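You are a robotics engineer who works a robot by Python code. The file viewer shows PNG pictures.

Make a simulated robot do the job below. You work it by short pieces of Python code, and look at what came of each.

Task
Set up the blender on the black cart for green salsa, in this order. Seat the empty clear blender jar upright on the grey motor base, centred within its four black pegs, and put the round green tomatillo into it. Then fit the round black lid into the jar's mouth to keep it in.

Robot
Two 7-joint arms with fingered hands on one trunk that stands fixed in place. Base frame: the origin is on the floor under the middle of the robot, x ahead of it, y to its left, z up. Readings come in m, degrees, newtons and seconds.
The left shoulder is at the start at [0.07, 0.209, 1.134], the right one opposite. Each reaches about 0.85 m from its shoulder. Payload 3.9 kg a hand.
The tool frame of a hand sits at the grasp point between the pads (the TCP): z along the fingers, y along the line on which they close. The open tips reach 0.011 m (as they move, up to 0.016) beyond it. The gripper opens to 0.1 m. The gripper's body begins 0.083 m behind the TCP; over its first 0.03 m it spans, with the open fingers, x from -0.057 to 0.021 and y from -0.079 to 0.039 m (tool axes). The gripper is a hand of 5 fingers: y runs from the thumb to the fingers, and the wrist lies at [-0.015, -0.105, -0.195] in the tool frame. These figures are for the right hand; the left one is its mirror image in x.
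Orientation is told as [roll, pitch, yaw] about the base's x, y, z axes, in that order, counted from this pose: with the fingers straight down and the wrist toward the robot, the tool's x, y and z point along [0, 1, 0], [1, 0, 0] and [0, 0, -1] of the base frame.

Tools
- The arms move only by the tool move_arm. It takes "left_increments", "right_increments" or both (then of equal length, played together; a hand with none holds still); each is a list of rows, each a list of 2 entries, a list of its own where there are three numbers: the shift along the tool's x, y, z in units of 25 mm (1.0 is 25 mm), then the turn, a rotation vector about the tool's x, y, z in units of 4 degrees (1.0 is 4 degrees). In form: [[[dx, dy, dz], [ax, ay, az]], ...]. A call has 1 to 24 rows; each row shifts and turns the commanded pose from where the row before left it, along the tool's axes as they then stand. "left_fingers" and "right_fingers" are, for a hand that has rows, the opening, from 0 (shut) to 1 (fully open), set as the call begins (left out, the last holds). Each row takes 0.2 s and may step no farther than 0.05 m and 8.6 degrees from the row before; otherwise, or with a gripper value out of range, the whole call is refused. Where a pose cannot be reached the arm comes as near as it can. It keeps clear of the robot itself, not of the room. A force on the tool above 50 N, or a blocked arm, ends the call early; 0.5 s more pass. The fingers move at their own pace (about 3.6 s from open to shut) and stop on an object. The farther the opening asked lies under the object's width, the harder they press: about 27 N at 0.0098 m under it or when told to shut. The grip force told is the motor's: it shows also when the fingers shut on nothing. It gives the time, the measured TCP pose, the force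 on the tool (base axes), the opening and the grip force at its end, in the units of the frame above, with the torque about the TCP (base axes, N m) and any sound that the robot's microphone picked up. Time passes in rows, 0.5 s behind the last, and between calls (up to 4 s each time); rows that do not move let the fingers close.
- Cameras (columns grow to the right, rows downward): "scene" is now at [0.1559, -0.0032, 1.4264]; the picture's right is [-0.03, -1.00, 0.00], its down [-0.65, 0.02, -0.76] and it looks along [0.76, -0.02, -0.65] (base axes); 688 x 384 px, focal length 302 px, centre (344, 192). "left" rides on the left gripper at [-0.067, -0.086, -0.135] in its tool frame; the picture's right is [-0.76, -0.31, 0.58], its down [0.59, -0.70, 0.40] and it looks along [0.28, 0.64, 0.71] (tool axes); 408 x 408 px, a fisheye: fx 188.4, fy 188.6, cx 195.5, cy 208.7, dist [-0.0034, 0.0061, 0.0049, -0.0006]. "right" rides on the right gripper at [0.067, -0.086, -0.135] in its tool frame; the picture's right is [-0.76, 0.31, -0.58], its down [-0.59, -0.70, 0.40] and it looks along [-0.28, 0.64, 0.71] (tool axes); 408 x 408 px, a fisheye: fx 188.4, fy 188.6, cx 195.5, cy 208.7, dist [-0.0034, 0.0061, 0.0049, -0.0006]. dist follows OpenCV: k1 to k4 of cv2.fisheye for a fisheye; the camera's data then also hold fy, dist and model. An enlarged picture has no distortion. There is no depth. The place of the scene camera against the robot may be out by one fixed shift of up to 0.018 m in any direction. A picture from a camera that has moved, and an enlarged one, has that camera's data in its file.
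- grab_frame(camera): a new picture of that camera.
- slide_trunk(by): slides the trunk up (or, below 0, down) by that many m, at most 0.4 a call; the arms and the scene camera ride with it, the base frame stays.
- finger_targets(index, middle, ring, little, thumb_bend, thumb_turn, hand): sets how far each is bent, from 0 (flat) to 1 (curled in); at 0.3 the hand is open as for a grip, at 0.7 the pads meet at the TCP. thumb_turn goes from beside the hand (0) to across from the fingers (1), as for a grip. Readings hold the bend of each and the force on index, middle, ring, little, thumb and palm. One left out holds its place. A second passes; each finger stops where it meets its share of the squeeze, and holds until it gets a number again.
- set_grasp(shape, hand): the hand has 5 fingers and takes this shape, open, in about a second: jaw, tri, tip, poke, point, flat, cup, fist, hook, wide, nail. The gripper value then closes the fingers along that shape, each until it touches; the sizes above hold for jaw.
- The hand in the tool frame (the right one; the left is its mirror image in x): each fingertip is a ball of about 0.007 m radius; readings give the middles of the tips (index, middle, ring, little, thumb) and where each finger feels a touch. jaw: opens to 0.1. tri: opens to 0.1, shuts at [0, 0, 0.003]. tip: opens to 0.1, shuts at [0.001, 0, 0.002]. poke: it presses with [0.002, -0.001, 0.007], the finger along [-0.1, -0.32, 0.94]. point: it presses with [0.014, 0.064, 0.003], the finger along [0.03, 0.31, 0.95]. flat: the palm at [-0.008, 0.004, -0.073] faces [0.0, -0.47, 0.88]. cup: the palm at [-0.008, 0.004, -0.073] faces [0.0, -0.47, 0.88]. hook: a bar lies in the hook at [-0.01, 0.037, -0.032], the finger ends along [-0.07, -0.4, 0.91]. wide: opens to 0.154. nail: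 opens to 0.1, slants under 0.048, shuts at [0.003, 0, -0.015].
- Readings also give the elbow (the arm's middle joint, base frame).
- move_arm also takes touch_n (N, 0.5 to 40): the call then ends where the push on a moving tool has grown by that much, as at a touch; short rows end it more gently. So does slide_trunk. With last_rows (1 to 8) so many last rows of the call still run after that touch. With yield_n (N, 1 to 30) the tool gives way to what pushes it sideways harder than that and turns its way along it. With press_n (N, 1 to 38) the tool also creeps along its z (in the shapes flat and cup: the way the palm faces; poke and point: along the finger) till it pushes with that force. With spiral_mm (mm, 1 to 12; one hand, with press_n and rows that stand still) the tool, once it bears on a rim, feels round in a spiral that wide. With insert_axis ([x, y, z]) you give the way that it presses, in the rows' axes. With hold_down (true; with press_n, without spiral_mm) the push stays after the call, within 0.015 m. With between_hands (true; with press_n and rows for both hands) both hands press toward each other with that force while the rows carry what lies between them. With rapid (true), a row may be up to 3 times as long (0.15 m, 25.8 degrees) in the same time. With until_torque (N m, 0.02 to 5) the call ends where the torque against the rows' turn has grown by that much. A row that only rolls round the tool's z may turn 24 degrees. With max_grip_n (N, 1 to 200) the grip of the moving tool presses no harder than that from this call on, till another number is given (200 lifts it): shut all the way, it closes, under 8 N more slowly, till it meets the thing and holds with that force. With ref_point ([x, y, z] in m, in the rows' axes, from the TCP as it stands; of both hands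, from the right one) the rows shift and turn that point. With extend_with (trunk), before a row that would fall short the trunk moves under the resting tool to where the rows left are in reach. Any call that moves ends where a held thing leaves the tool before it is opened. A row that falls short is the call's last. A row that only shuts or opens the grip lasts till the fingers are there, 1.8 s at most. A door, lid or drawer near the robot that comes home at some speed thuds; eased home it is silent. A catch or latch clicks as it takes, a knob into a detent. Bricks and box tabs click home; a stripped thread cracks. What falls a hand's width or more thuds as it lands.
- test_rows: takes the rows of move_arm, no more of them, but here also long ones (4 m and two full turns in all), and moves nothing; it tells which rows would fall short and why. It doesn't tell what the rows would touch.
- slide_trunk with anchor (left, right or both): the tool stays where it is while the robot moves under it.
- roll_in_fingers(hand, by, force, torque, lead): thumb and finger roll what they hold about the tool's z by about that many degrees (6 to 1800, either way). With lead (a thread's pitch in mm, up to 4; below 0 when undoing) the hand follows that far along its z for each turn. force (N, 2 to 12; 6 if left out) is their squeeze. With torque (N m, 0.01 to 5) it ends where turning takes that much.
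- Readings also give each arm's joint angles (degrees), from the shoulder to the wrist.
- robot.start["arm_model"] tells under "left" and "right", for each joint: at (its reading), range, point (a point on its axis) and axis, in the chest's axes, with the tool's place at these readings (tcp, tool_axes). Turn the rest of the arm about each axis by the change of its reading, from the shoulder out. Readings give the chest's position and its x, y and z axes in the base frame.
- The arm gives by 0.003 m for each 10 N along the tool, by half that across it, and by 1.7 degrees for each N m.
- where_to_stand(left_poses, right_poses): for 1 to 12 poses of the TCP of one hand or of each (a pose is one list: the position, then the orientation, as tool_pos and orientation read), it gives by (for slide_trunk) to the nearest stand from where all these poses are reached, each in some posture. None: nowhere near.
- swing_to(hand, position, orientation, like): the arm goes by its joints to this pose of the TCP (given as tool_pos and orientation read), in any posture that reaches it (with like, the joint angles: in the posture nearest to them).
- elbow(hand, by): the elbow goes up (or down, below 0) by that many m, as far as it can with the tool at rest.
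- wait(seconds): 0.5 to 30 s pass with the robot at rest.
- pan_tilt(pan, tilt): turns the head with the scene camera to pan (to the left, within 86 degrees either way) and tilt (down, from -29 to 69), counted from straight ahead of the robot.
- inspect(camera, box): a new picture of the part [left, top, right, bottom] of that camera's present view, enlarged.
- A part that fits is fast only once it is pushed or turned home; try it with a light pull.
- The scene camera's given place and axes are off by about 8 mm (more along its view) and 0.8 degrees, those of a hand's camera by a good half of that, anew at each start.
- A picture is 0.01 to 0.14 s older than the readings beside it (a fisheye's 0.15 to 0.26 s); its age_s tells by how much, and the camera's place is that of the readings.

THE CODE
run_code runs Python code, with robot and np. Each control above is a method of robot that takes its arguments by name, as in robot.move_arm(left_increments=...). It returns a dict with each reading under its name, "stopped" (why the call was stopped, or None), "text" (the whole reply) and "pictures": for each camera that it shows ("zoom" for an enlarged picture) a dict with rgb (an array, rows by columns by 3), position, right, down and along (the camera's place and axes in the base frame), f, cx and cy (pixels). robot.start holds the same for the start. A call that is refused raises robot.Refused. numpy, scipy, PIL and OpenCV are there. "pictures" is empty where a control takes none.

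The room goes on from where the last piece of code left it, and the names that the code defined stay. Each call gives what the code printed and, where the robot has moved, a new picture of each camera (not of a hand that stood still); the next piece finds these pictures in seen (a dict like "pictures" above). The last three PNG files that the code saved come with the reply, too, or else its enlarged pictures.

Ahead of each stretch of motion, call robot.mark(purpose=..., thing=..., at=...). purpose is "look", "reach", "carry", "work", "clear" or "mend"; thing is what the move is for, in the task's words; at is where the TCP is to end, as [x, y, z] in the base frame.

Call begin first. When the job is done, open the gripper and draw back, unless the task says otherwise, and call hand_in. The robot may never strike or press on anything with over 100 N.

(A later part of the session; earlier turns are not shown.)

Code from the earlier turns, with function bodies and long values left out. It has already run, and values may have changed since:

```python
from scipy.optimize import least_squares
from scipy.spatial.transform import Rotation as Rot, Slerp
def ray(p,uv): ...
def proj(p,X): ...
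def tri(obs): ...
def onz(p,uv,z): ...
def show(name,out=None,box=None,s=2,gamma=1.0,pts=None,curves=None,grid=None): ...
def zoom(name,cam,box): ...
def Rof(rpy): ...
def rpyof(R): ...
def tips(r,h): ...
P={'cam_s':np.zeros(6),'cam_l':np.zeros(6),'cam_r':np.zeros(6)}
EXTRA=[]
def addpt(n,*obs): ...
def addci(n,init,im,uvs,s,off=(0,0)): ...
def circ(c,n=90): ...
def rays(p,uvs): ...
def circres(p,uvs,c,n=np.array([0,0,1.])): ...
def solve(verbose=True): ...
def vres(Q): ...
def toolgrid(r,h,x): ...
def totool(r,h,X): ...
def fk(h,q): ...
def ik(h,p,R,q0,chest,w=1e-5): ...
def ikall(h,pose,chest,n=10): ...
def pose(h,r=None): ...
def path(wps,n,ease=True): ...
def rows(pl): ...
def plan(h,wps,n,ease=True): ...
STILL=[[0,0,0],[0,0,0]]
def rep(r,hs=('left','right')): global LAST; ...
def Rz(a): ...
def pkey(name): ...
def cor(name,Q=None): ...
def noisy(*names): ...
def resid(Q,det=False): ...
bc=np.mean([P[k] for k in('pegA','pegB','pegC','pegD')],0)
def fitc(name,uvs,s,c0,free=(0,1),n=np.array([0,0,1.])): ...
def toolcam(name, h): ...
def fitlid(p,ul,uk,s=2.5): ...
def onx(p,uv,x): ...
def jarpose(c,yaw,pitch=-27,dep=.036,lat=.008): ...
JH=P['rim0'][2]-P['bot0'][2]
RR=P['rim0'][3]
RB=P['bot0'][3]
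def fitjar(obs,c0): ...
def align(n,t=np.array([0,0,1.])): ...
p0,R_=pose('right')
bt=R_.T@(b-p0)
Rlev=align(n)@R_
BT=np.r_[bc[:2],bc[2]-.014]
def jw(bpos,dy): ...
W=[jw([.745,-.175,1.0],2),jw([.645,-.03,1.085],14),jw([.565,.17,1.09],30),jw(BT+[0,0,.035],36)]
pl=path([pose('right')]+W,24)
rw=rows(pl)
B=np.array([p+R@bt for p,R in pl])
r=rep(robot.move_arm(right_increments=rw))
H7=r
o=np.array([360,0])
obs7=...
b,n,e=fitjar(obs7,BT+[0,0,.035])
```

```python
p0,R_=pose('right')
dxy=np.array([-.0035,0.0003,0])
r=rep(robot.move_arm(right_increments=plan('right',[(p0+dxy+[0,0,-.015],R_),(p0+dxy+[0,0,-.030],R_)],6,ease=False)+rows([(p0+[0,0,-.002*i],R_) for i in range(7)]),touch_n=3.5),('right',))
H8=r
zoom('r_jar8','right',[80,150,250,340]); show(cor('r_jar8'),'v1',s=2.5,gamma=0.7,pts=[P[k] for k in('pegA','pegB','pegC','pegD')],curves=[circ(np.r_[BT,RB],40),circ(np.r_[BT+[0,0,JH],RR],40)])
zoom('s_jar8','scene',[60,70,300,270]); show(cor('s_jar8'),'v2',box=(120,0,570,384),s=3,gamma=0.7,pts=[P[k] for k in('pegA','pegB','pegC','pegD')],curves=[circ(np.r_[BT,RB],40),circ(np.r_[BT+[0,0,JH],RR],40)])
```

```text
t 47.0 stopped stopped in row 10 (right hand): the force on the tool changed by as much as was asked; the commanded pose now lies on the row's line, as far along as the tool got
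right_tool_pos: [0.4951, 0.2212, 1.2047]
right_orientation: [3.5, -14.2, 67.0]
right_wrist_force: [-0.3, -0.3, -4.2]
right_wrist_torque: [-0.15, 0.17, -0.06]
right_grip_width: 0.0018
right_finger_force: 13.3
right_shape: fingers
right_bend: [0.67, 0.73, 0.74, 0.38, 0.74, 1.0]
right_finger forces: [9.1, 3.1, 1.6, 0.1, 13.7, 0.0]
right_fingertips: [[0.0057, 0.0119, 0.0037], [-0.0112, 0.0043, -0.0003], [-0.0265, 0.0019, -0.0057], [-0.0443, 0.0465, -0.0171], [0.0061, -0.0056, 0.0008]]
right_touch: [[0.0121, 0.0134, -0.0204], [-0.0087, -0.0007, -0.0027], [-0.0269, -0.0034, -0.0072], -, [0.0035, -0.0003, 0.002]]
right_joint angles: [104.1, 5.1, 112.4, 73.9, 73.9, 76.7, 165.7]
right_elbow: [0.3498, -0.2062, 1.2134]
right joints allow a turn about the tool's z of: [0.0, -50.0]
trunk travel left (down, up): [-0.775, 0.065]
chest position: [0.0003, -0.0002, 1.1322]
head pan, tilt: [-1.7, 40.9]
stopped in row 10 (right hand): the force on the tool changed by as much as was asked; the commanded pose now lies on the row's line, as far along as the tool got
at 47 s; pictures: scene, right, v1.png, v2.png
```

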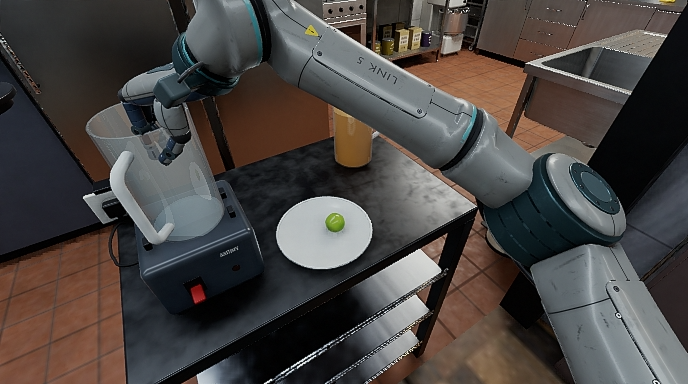

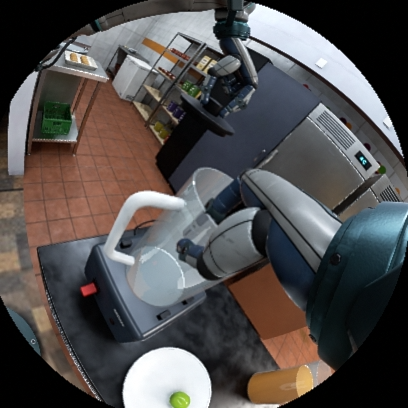

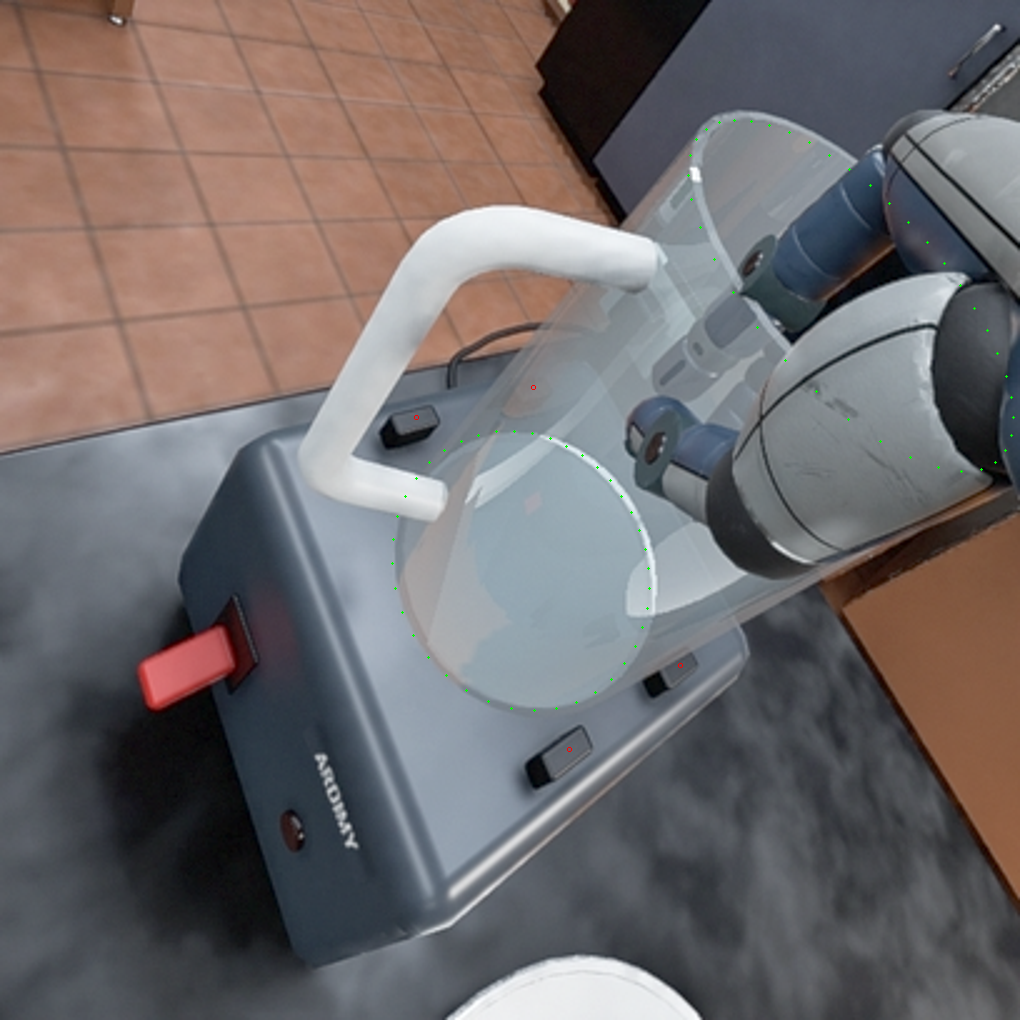

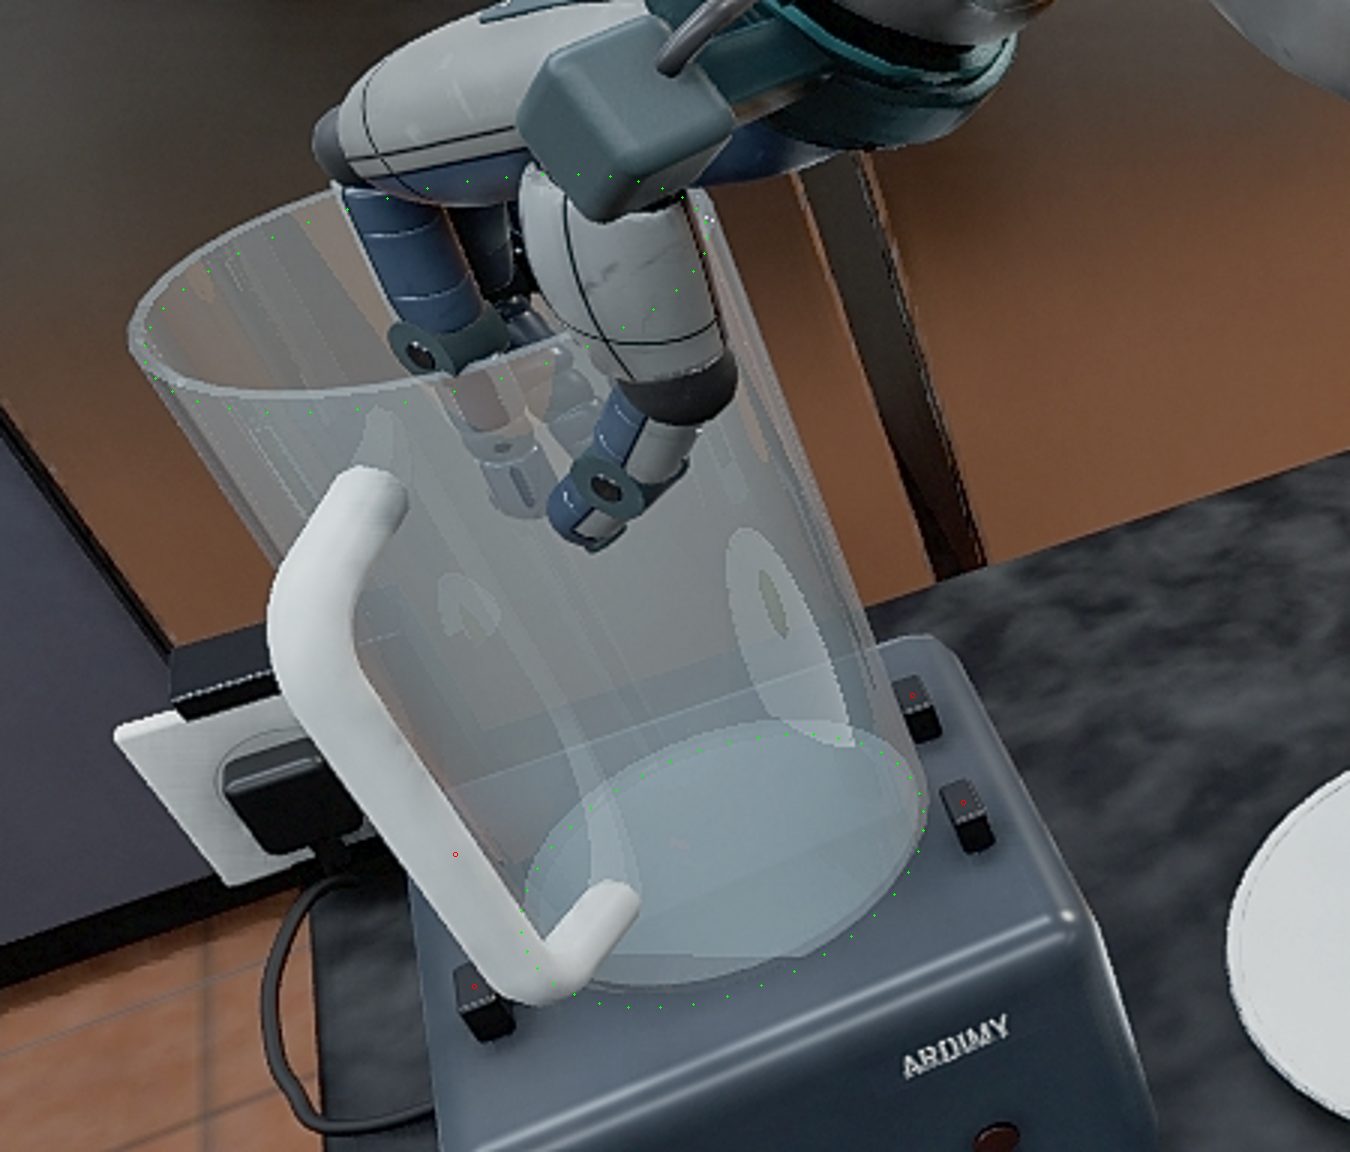

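```python
p0,R_=pose('right')
r=rep(robot.move_arm(right_increments=plan('right',[(p0+[-.0005,0,-.003],R_)],2,ease=False)+[STILL]*2),('right',))
```

```text
t 47.8 stopped None
right_tool_pos: [0.4947, 0.2205, 1.204]
right_orientation: [3.5, -14.3, 66.9]
right_wrist_force: [0.3, -0.5, 1.4]
right_mean force: [-0.05, -0.92, 0.91]
right_wrist_torque: [-0.16, 0.17, 0.02]
right_grip_width: 0.0017
right_finger_force: 14.1
right_shape: fingers
right_bend: [0.67, 0.73, 0.74, 0.38, 0.74, 1.0]
right_finger forces: [9.2, 3.4, 1.5, 0.0, 14.2, 0.0]
right_fingertips: [[0.0057, 0.0119, 0.0037], [-0.0112, 0.0043, -0.0003], [-0.0265, 0.0019, -0.0057], [-0.0443, 0.0465, -0.0171], [0.0061, -0.0056, 0.0008]]
right_touch: [[0.0113, 0.0134, -0.0184], [-0.0094, -0.001, -0.0022], [-0.027, -0.0023, -0.0068], -, [0.0041, -0.0001, 0.0017]]
right_joint angles: [104.0, 5.2, 112.4, 74.4, 73.7, 76.5, 166.1]
right_elbow: [0.3491, -0.2055, 1.2135]
right joints allow a turn about the tool's z of: [0.0, -50.0]
trunk travel left (down, up): [-0.775, 0.065]
chest position: [0.0, -0.0005, 1.1326]
head pan, tilt: [-1.7, 40.9]
at 48 s; pictures: scene
```

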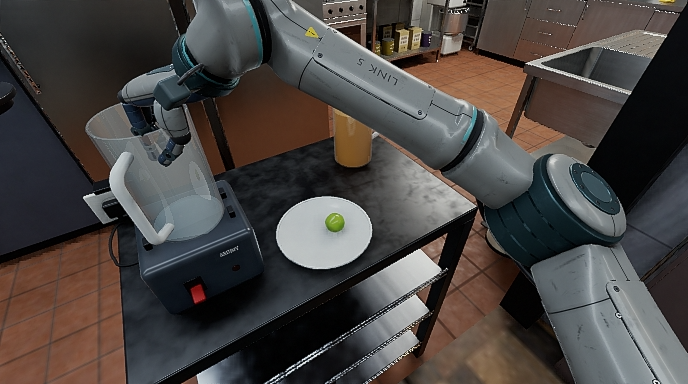

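```python
p0,R_=pose('right')
up=p0+np.array([0,-.003,.075])
robot.mark(purpose='clear',thing='empty clear blender jar',at=up.tolist())
r=rep(robot.finger_targets(index=.42,middle=.42,ring=.42,thumb_bend=.45,hand='right'),('right',))
if max(r['right_finger forces'])<0.5:
    rw=plan('right',[(up,Rof((0,-17,63)))],7)
    print(robot.test_rows(right_increments=rw)['text'][:100])
    r=rep(robot.move_arm(right_increments=rw),('right',))
H9=r
BT=BT+[0,0,.002]
zoom('r_jar9','right',[70,180,230,350]); show(cor('r_jar9'),'v1',s=2.5,gamma=0.7,pts=[P[k] for k in('pegA','pegB','pegC','pegD')],curves=[circ(np.r_[BT,RB],40),circ(np.r_[BT+[0,0,JH],RR],40)])
zoom('s_jar9','scene',[60,80,300,265]); show(cor('s_jar9'),'v2',box=(120,0,570,384),s=3,gamma=0.7,pts=[P[k] for k in('pegA','pegB','pegC','pegD')],curves=[circ(np.r_[BT,RB],40),circ(np.r_[BT+[0,0,JH],RR],40)])
zoom('l_jar9','left',[295,120,385,255]); show(cor('l_jar9'),'v3',s=2.5,gamma=0.7,pts=[P[k] for k in('pegA','pegB','pegC','pegD')],curves=[circ(np.r_[BT,RB],40),circ(np.r_[BT+[0,0,JH],RR],40)])
```

```text
t 49.7 stopped None
right_tool_pos: [0.4935, 0.223, 1.2011]
right_orientation: [3.3, -13.9, 67.4]
right_wrist_force: [0.3, 0.2, 0.0]
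right_mean force: [0.09, -0.21, 0.56]
right_wrist_torque: [0.01, 0.0, -0.01]
right_grip_width: 0.0658
right_finger_force: 0.1
right_shape: fingers
right_bend: [0.42, 0.42, 0.42, 0.38, 0.44, 1.0]
right_finger forces: [0.0, 0.0, 0.1, 0.1, 0.0, 0.1]
right_fingertips: [[0.0063, 0.0425, 0.0042], [-0.0111, 0.0426, 0.0043], [-0.0279, 0.0419, 0.0002], [-0.0443, 0.0465, -0.0171], [-0.0058, -0.0388, 0.0015]]
right_joint angles: [103.7, 5.1, 112.2, 74.3, 73.8, 76.4, 165.6]
right_elbow: [0.349, -0.2093, 1.2152]
trunk travel left (down, up): [-0.775, 0.065]
chest position: [0.0, -0.0003, 1.1325]
head pan, tilt: [-1.7, 40.9]
every row is in reach
right fingertips at the last pose, as now bent (base frame): [[0.51, 0.255, 1.
t 51.5 stopped None
right_tool_pos: [0.497, 0.2162, 1.2794]
right_orientation: [0.2, -16.8, 63.0]
right_wrist_force: [-0.1, -0.2, 0.4]
right_wrist_torque: [-0.01, -0.02, 0.01]
right_grip_width: 0.0658
right_finger_force: 0.0
right_shape: fingers
right_bend: [0.42, 0.42, 0.42, 0.38, 0.44, 1.0]
right_finger forces: [0.0, 0.0, 0.1, 0.0, 0.1, 0.1]
right_fingertips: [[0.0063, 0.0425, 0.0042], [-0.0111, 0.0426, 0.0043], [-0.0279, 0.0419, 0.0002], [-0.0443, 0.0465, -0.0171], [-0.0058, -0.0388, 0.0015]]
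right_joint angles: [113.0, 3.1, 113.9, 68.0, 72.4, 79.9, 167.5]
right_elbow: [0.3309, -0.1972, 1.2567]
right joints allow a turn about the tool's z of: [0.0, -50.0]
trunk travel left (down, up): [-0.775, 0.065]
chest position: [-0.0001, -0.0003, 1.1325]
head pan, tilt: [-1.7, 40.9]
at 51 s; pictures: scene, right, v1.png, v2.png, v3.png
```

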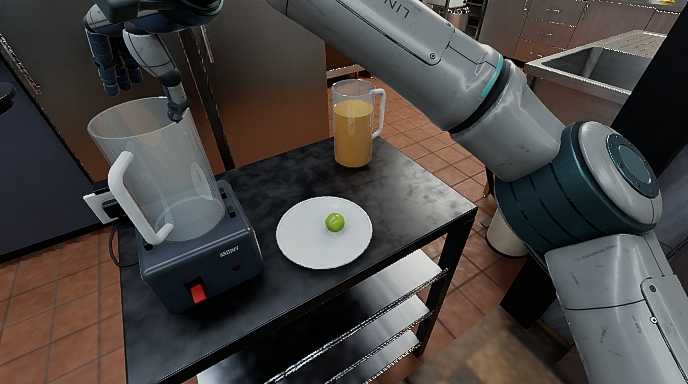

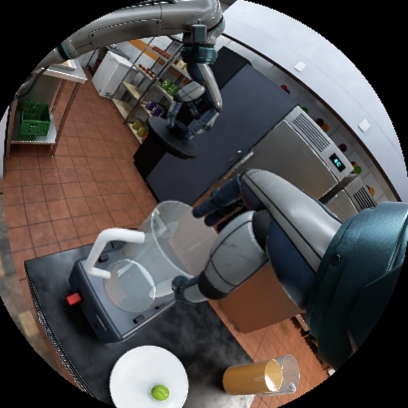

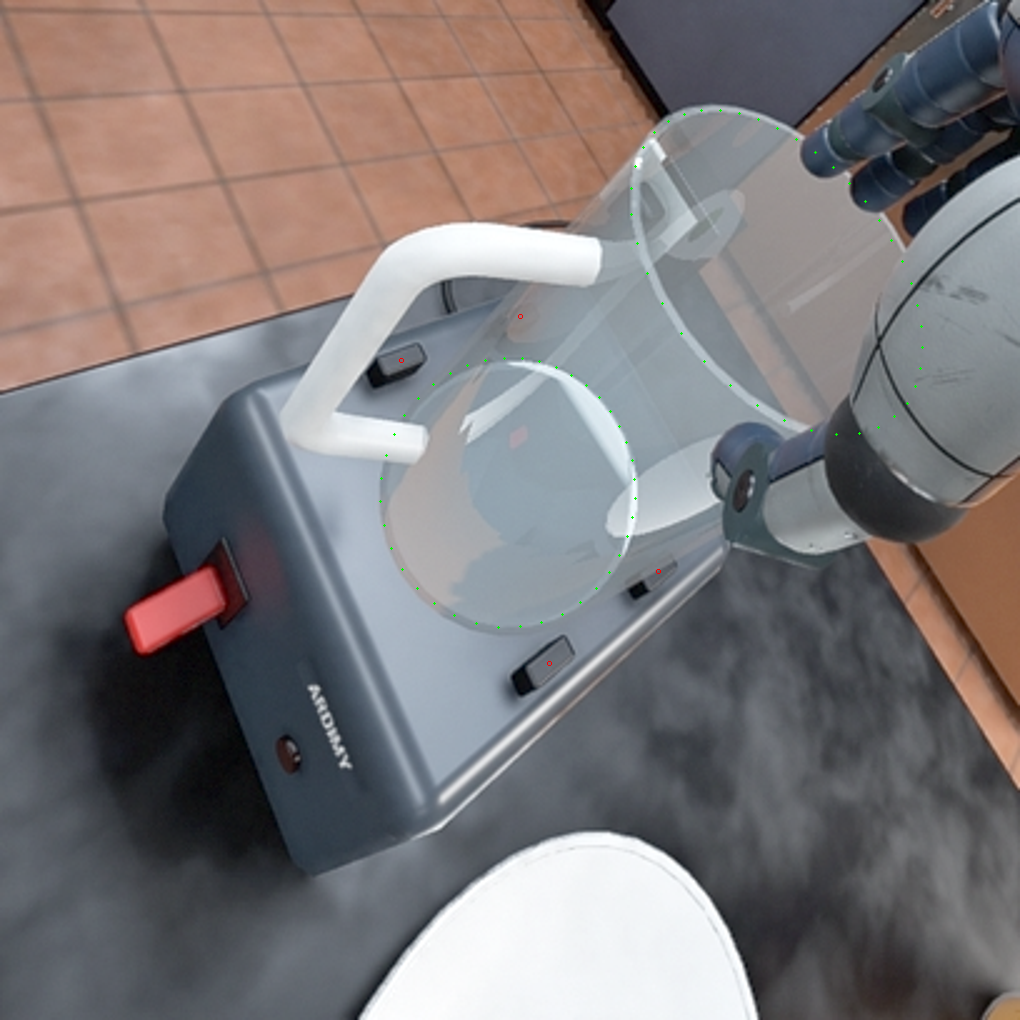

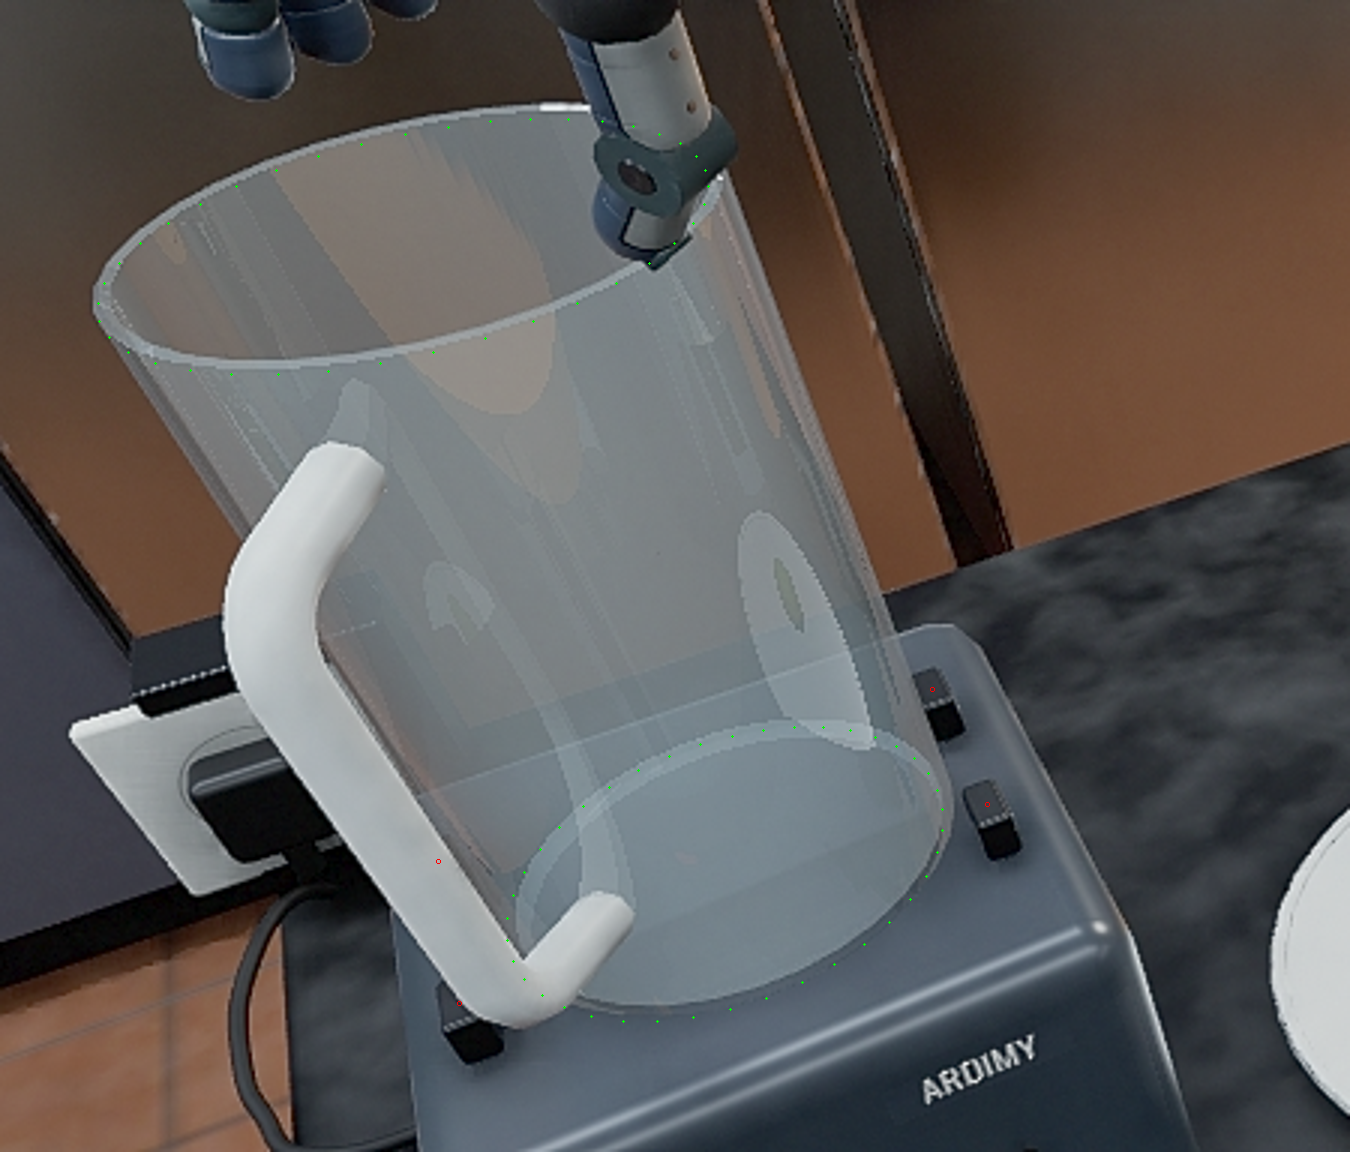

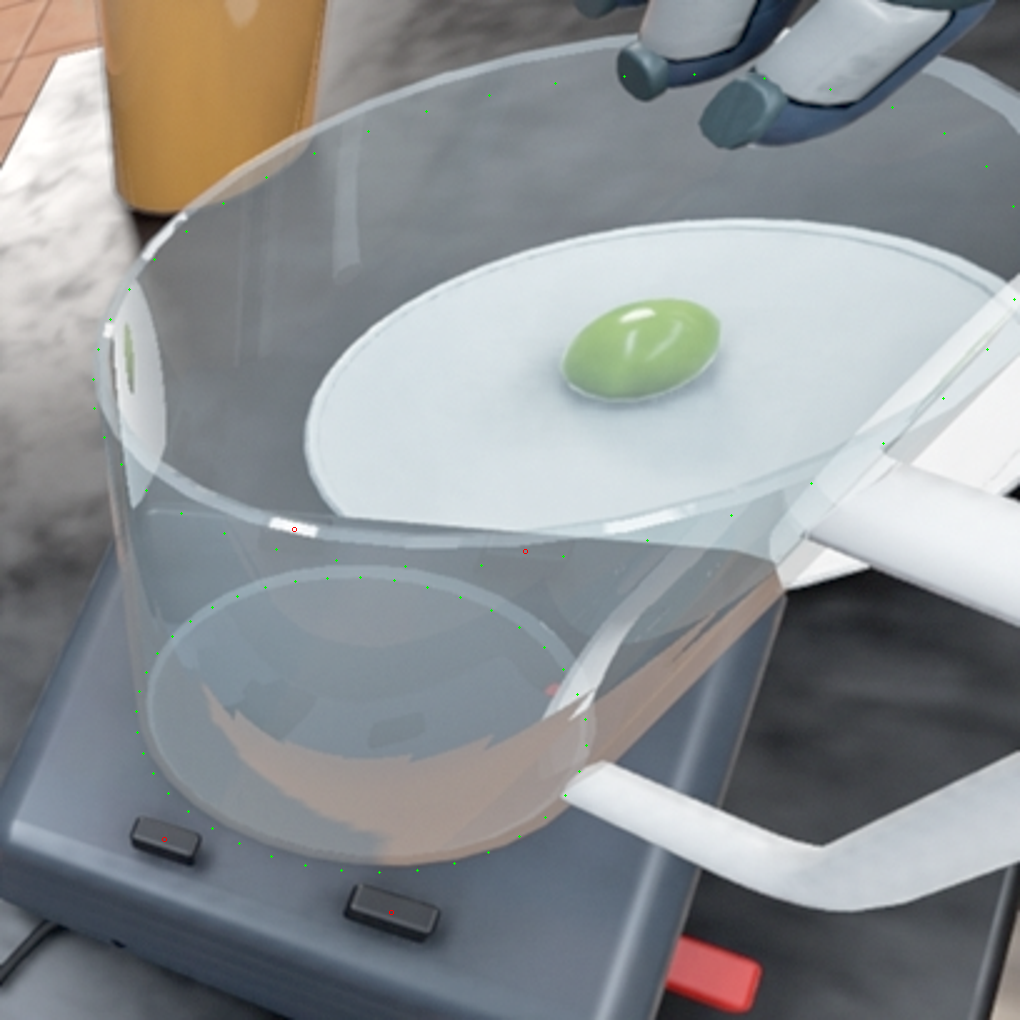

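```python
o=np.array([360,0])
R1=[.539,.26,1.24,.059]
addci('rim1',R1,'s_jar9',o+[(100,300),(140,235),(230,180),(350,135),(470,110),(565,107),(140,347),(230,365),(350,357),(480,329),(590,288),(705,212)],3)
addci('rim1',R1,'r_jar9',[(633,195),(645,145),(675,116),(720,107),(780,126),(890,232),(645,265),(680,335),(730,390),(790,426)],2.5)
addci('rim1',R1,'l_jar9',[(104,370),(160,243),(260,160),(400,93),(580,46),(160,470),(293,527),(450,541),(643,520),(800,470)],2.5)
B1=[.539,.26,1.043,.058]
addci('bot1',B1,'s_jar9',o+[(600,1011),(660,1015),(740,1000),(830,960),(900,907),(945,850)],3)
addci('bot1',B1,'r_jar9',[(381,500),(395,562),(440,615),(510,635),(565,622)],2.5)
addci('bot1',B1,'l_jar9',[(165,785),(220,828),(300,857),(390,866),(470,856),(535,827)],2.5)
addci('rim0',None,'r_jar3',[(565,262),(580,200),(643,172),(720,189),(800,240),(872,330),(575,320),(610,388),(680,465),(770,517)],2.5)
addpt('pegA',('r_jar9',(658,573),2.5),('s_jar9',(360+931,686),3),('l_pegs3',(349,280),2.5))
addpt('pegB',('r_jar9',(550,661),2.5),('s_jar9',(360+987,800),3),('l_pegs3',(611,304),2.5),('r_jar7',(518,779),2.5))
addpt('pegC',('l_jar9',(166,836),2.5),('l_pegs3',(202,631),2.5))
addpt('pegD',('l_jar9',(394,908),2.5),('r_jar9',(402,359),2.5),('l_pegs3',(458,713),2.5))
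addpt('tom',('l_pegs3',(736,80),2.5))
EXTRA.append(lambda Q:np.r_[(Q['rim1'][:2]-Q['bot1'][:2])/.0003,(Q['rim1'][3]-Q['rim0'][3])/.0002,(Q['bot1'][3]-Q['bot0'][3])/.0002,(Q['rim1'][2]-Q['bot1'][2]-Q['rim0'][2]+Q['bot0'][2])/.0005])
noisy('s_jar9','r_jar9','l_jar9','r_jar3','l_pegs3','r_jar7')
solve(False)
d=resid(P,True)
for k in('cam_s','cam_l','cam_r','lid0','pegA','tom','rim0','bot0','rim1','bot1'):print(k,P[k],np.abs(d[k]).max().round(1) if k in d else '')
bc=np.mean([P[k] for k in('pegA','pegB','pegC','pegD')],0);print(bc,'jar off',P['bot1'][:3]-bc)
TOM=P['tom'].copy();RIM=P['rim1'][:3].copy()
for y,pt,y2,pt2 in [(20,0,50,0),(25,-3,50,-3),(30,-3,52,-6)]:
    Rt=Rof((0,pt,y));Rd=Rof((0,pt2,y2))
    rw=rows([pose('right'),(np.array([.545,.07,1.27]),Rof((0,-11,48))),(np.array([.61,.0,1.12]),Rt),(TOM+[0,0,.06],Rt),(TOM,Rt),(np.array([.61,.0,1.12]),Rt),(np.array([.57,.12,1.28]),Rof((0,pt2,42))),(RIM+[0,0,.04],Rd),(RIM+[0,0,-.012],Rd)])
    print(y,pt,robot.test_rows(right_increments=rw)['text'][:330],TOM+Rt@[.067,-.086,-.135],TOM+Rt@[-.015,-.105,-.195])
```

```text
cam_s [-0.003   0.0046 -0.0066  0.0001  0.0073  0.0251] 
cam_l [-0.0001 -0.0067  0.0033 -0.0056 -0.0057  0.0068] 
cam_r [ 0.0024  0.0008 -0.0077  0.0133 -0.0035 -0.0006] 
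lid0 [0.8021 0.2601 0.9183 0.0636] 2.1
pegA [0.5967 0.2151 1.0549] 1.3
tom [0.6229 0.0022 0.9227] 0.9
rim0 [ 0.7923 -0.1754  1.1001  0.0593] 1.3
bot0 [ 0.7926 -0.1753  0.9053  0.0597] 1.0
rim1 [0.5377 0.2581 1.2411 0.0594] 1.6
bot1 [0.538  0.2585 1.0463 0.0598] 1.9
[0.5378 0.2604 1.0549] jar off [ 0.0002 -0.0019 -0.0086]
20 0 right hand would fall short: row 7, 8 (row 7: the arm would meet the robot's body; short by 0.075 m and 5.0 degrees; the last pose is in reach with the trunk moved by 0.05 m; with extend_with the robot looks for a place from which the rows are in reach)
right fingertips at the last pose, as now bent (base frame): [[0.56, 0.293,  [0.5192 0.0357 1.0577] [ 0.5294 -0.0478  1.1177]
25 -3 right hand would fall short: row 7, 8 (row 7: the arm would meet the robot's body; short by 0.05 m and 3.0 degrees; another posture of the arm reaches the last pose; with extend_with the robot looks for a place from which the rows are in reach)
right fingertips at the last pose, as now bent (base frame): [[0.56, 0.294, 1.227], [ [0.5104 0.0236 1.053 ] [ 0.525  -0.0601  1.112 ]
30 -3 right hand would fall short: row 7, 8 (row 7: the arm would meet the robot's body; short by 0.028 m and 2.0 degrees; another posture of the arm reaches the last pose; with extend_with the robot looks for a place from which the rows are in reach)
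right fingertips at the last pose, as now bent (base frame): [[0.559, 0.294, 1.229], [0.5089 0.0137 1.053 ] [ 0.5308 -0.0684  1.112 ]
at 51 s; pictures: scene
```

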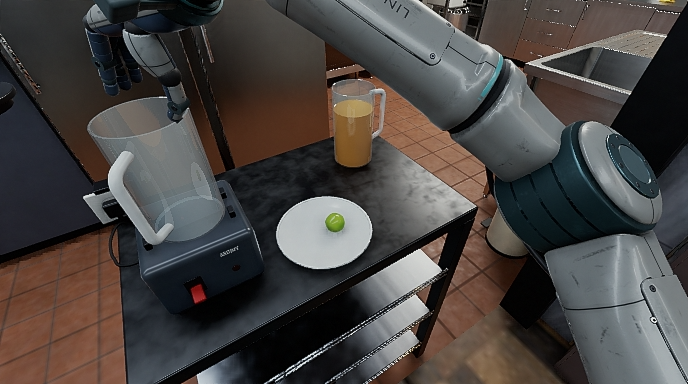

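```python
Rt=Rof((0,-2,25));Rd=Rof((0,-12,55))
rw=rows([pose('right'),(np.array([.545,.07,1.27]),Rof((0,-11,48))),(np.array([.61,.0,1.12]),Rt),(TOM+[0,0,.06],Rt),(TOM,Rt),(np.array([.61,.0,1.12]),Rt),(np.array([.57,.12,1.28]),Rof((0,-10,42))),(RIM+[0,0,.04],Rd),(RIM+[0.005,0.008,-.012],Rd)])
t=robot.test_rows(right_increments=rw)['text'];print(t[:300])
robot.mark(purpose='reach',thing='round green tomatillo',at=TOM.tolist())
rep(robot.set_grasp(shape='tri',hand='right'),())
rw=plan('right',[(np.array([.545,.09,1.265]),Rof((0,-12,48))),(np.array([.61,.012,1.12]),Rof((0,-4,30))),(TOM+[0,0,.055],Rt)],20)
t=robot.test_rows(right_increments=rw)['text'];print(t[:100])
if t.startswith('every row'):
    r=rep(robot.move_arm(right_increments=rw,right_fingers=0.66,max_grip_n=6),('right',))
    H10=r
    zoom('r_tom','right',[120,185,250,315]); show(cor('r_tom'),'v1',s=2.5,pts=list(tips(r,'right'))+[TOM],curves=[circ(np.r_[TOM,.0225],30)])
    zoom('s_tom','scene',[290,175,404,245]); show(cor('s_tom'),'v2',s=2,pts=list(tips(r,'right'))+[TOM],curves=[circ(np.r_[TOM,.0225],30)])
```

```text
every row is in reach
right fingertips at the last pose, as now bent (base frame): [[0.562, 0.303, 1.234], [0.575, 0.293, 1.234], [0.589, 0.283, 1.238], [0.603, 0.275, 1.255], [0.525, 0.232, 1.219]]
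t 52.4 stopped None
trunk travel left (down, up): [-0.775, 0.065]
chest position: [0.0, -0.0003, 1.1325]
head pan, tilt: [-1.7, 40.9]
every row is in reach
right fingertips at the last pose, as now bent (base frame): [[0.668, 0.034, 0
t 56.7 stopped None
right_tool_pos: [0.6231, 0.0028, 0.9768]
right_orientation: [0.3, -2.4, 24.7]
right_wrist_force: [-0.1, 0.5, -0.2]
right_wrist_torque: [0.01, -0.01, 0.01]
right_grip_width: 0.0669
right_finger_force: 0.1
right_shape: tri
right_bend: [0.43, 0.44, 0.94, 0.96, 0.44, 0.99]
right_finger forces: [0.1, 0.0, 0.1, 0.1, 0.1, 0.1]
right_fingertips: [[0.0093, 0.0398, 0.0046], [-0.0089, 0.0396, 0.0045], [-0.0245, -0.0169, -0.0418], [-0.0335, -0.0156, -0.0479], [0.0005, -0.0405, 0.0032]]
right_joint angles: [60.5, 18.9, 133.8, 91.3, 9.9, 101.3, 172.8]
right_elbow: [0.3187, -0.282, 1.0128]
right joints allow a turn about the tool's z of: [20.0, -90.0]
trunk travel left (down, up): [-0.775, 0.065]
chest position: [0.0001, -0.0003, 1.1323]
head pan, tilt: [-1.7, 40.9]
at 57 s; pictures: scene, right, v1.png, v2.png
```

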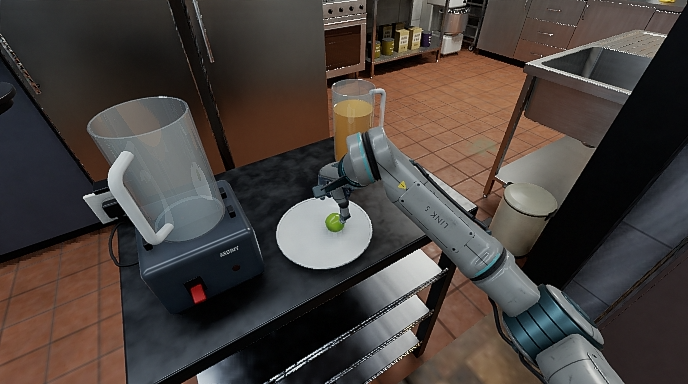

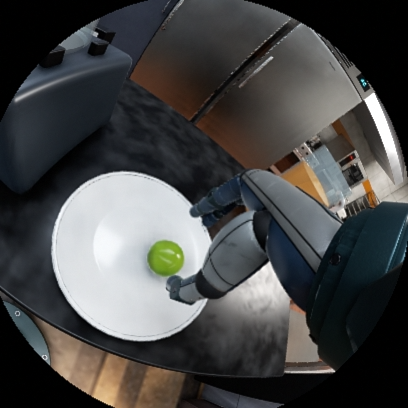

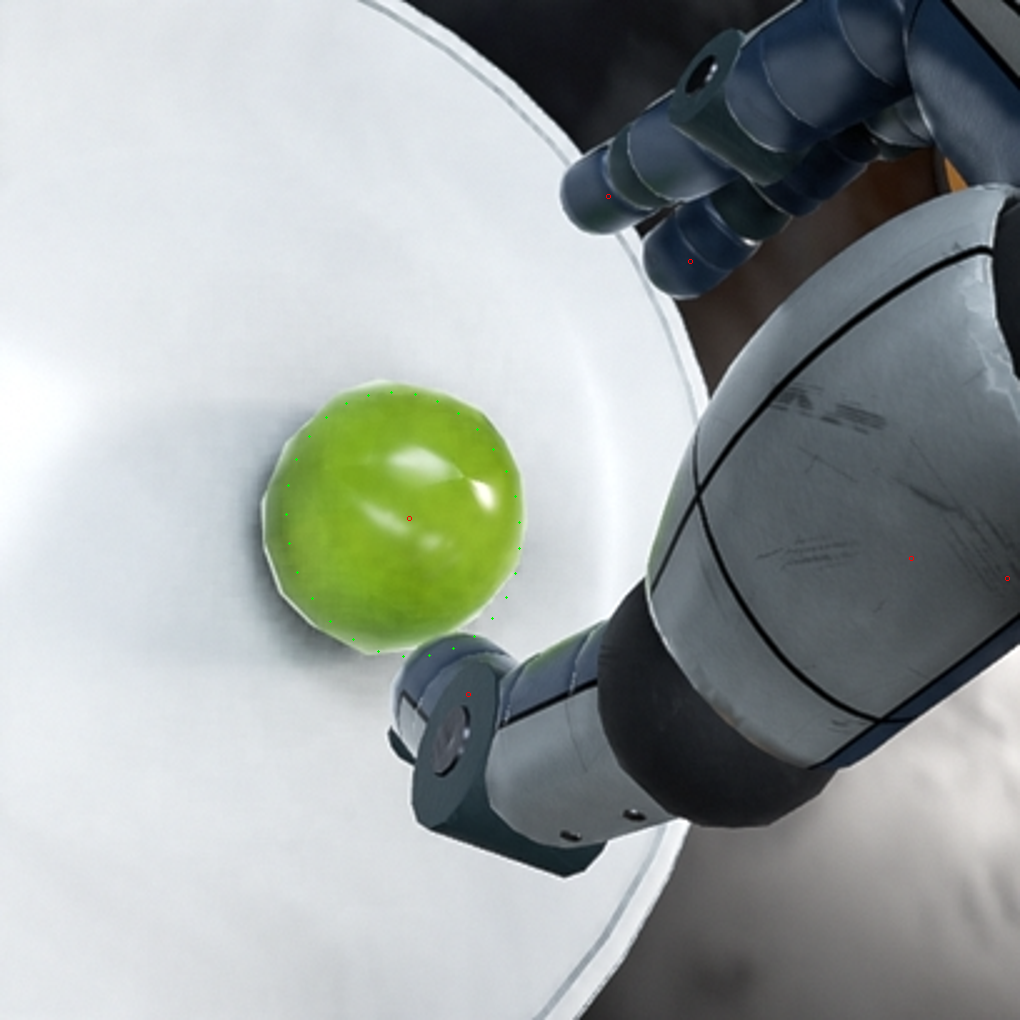

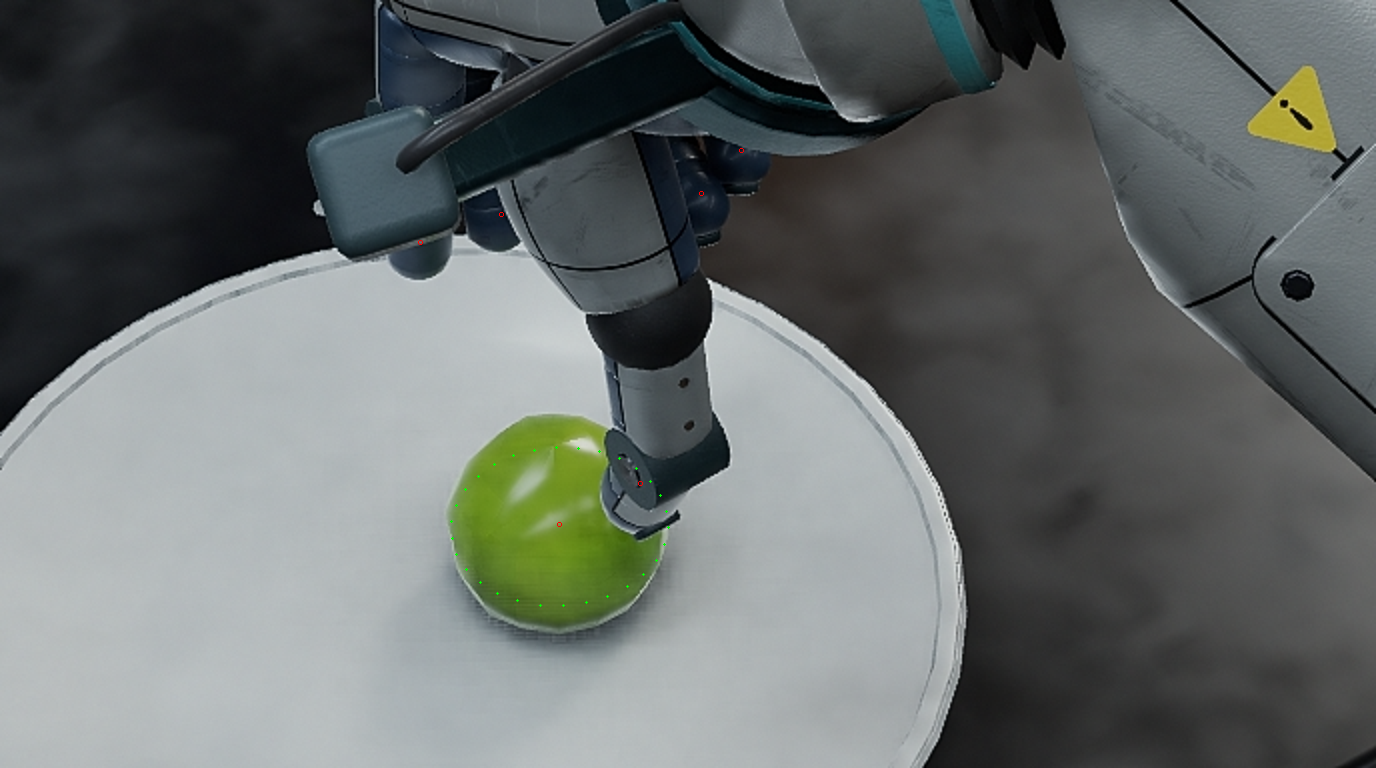

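```python
X,e=tri([(cor('r_tom'),np.array((397,516))/2.5),(cor('s_tom'),np.array((557,522))/2),(cor('l_pegs3'),np.array((736,80))/2.5)]);print(X,e)
X=onz(cor('r_tom'),np.array((398,516))/2.5,TOM[2]);print(X)
G=X+Rt@np.array([.0005,0,0])+[0,0,.002]
rw=plan('right',[(G,Rt)],7)
t=robot.test_rows(right_increments=rw)['text'];print(t[:100])
if t.startswith('every row'):
    r=rep(robot.move_arm(right_increments=rw),('right',))
    zoom('r_tom2','right',[120,170,260,310]); show(cor('r_tom2'),'v1',s=2.5,pts=list(tips(r,'right'))+[X],curves=[circ(np.r_[X,.0225],30)])
    zoom('s_tom2','scene',[290,190,404,260]); show(cor('s_tom2'),'v2',s=2,pts=list(tips(r,'right'))+[X])
```

```text
[0.622  0.0032 0.9239] [0.0015, 0.0007, 0.001]
[0.6213 0.0038 0.9227]
every row is in reach
right fingertips at the last pose, as now bent (base frame): [[0.652, 0.029, 0
t 58.4 stopped None
right_tool_pos: [0.62, 0.0039, 0.923]
right_orientation: [-0.2, -1.7, 25.3]
right_wrist_force: [0.1, -0.1, -0.7]
right_wrist_torque: [-0.01, -0.01, -0.03]
right_grip_width: 0.0669
right_finger_force: 0.0
right_shape: tri
right_bend: [0.43, 0.44, 0.94, 0.96, 0.44, 0.99]
right_finger forces: [0.1, 0.0, 0.0, 0.0, 0.0, 0.0]
right_fingertips: [[0.0093, 0.0398, 0.0046], [-0.0089, 0.0396, 0.0045], [-0.0245, -0.0169, -0.0418], [-0.0335, -0.0156, -0.0479], [0.0005, -0.0405, 0.0032]]
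right_joint angles: [53.7, 18.3, 134.4, 91.3, 7.3, 96.7, 172.8]
right_elbow: [0.3087, -0.2799, 0.9832]
right joints allow a turn about the tool's z of: [20.0, -90.0]
trunk travel left (down, up): [-0.775, 0.065]
chest position: [0.0008, 0.0003, 1.1321]
head pan, tilt: [-1.7, 40.9]
at 58 s; pictures: scene, right, v1.png, v2.png
```

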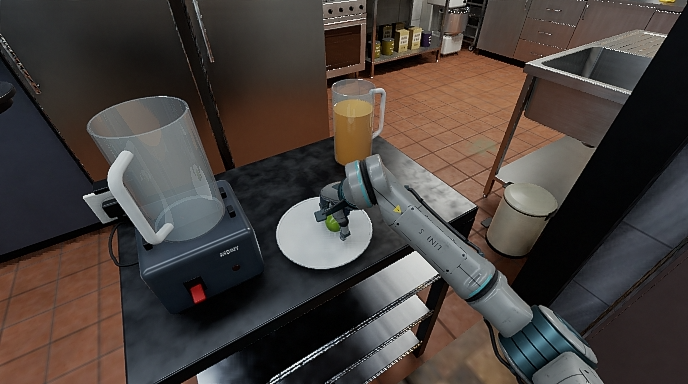

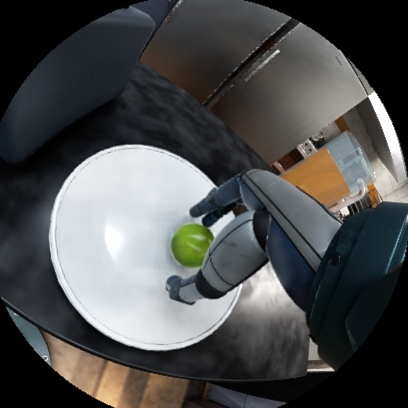

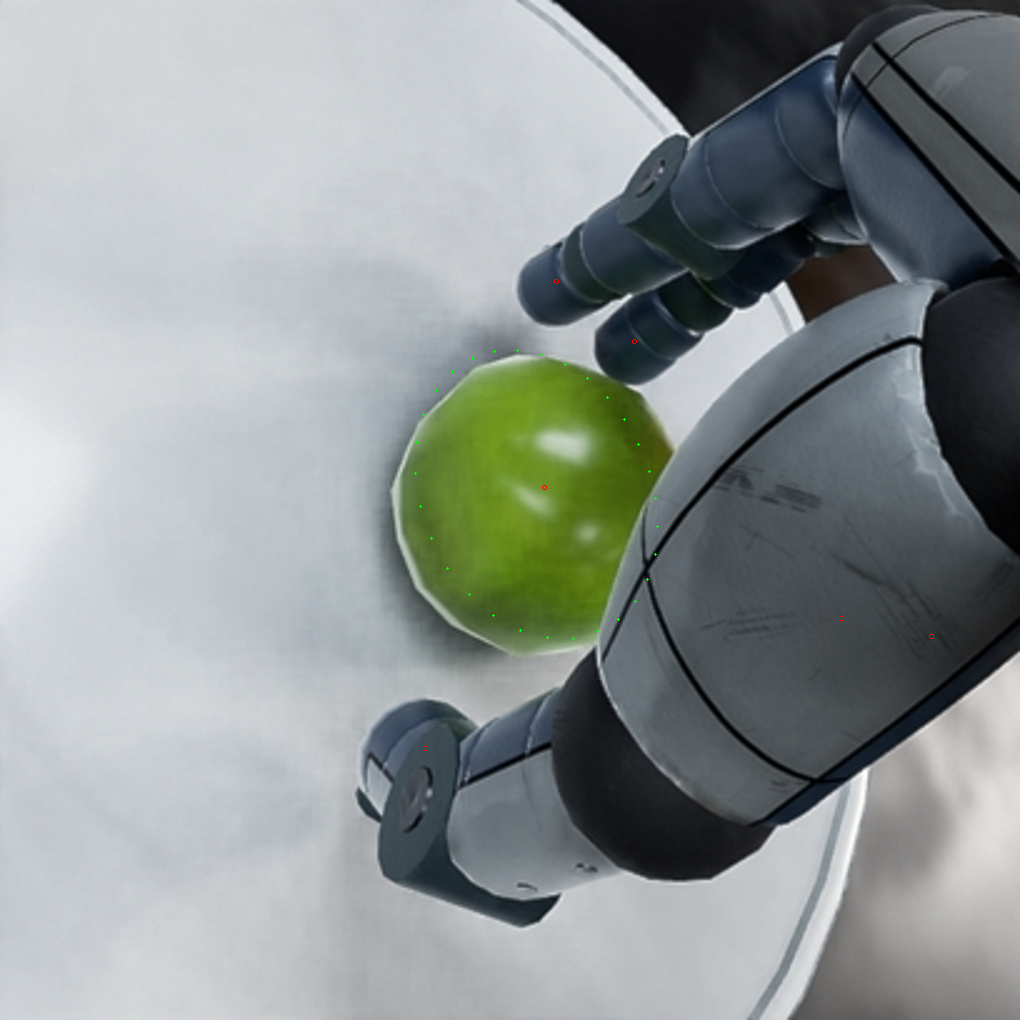

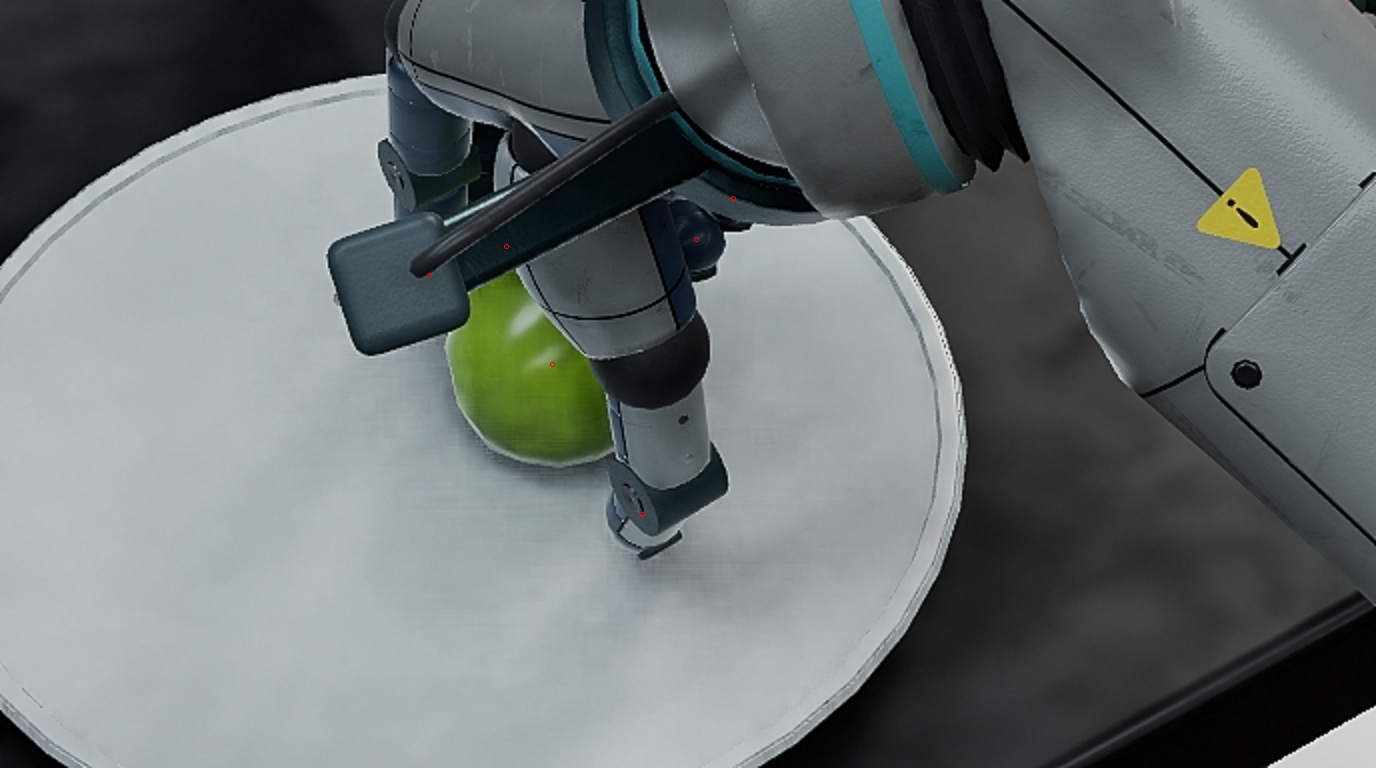

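```python
r=rep(robot.move_arm(right_increments=[STILL]*9,right_fingers=0.0,max_grip_n=6),('right',))
zoom('r_tom3','right',[120,170,260,310]); show(cor('r_tom3'),'v1',s=2.5,pts=list(tips(r,'right'))+[X])
```

```text
t 62.4 stopped None
right_tool_pos: [0.6192, 0.0033, 0.9257]
right_orientation: [-0.2, -1.6, 25.3]
right_wrist_force: [-0.2, 0.1, 1.6]
right_mean force: [-0.12, -0.05, 0.89]
right_wrist_torque: [0.0, 0.05, 0.0]
right_grip_width: 0.0284
right_finger_force: 5.7
right_shape: tri
right_bend: [0.64, 0.64, 1.0, 1.0, 0.5, 1.0]
right_finger forces: [3.7, 4.5, 0.0, 0.0, 8.2, 0.0]
right_fingertips: [[0.0091, 0.014, 0.004], [-0.0084, 0.0142, 0.0037], [-0.0235, -0.0196, -0.0531], [-0.0319, -0.0172, -0.0622], [-0.0003, -0.0361, 0.0041]]
right_touch: [[0.008, 0.0084, 0.0032], [-0.0061, 0.0099, 0.0021], -, -, [0.0006, -0.0309, 0.0061]]
right_joint angles: [53.9, 18.3, 134.4, 91.2, 7.3, 96.9, 172.8]
right_elbow: [0.3071, -0.2778, 0.9853]
right joints allow a turn about the tool's z of: [20.0, -90.0]
trunk travel left (down, up): [-0.775, 0.065]
chest position: [0.0004, 0.0003, 1.1322]
head pan, tilt: [-1.7, 40.9]
at 62 s; pictures: scene, right, v1.png
```

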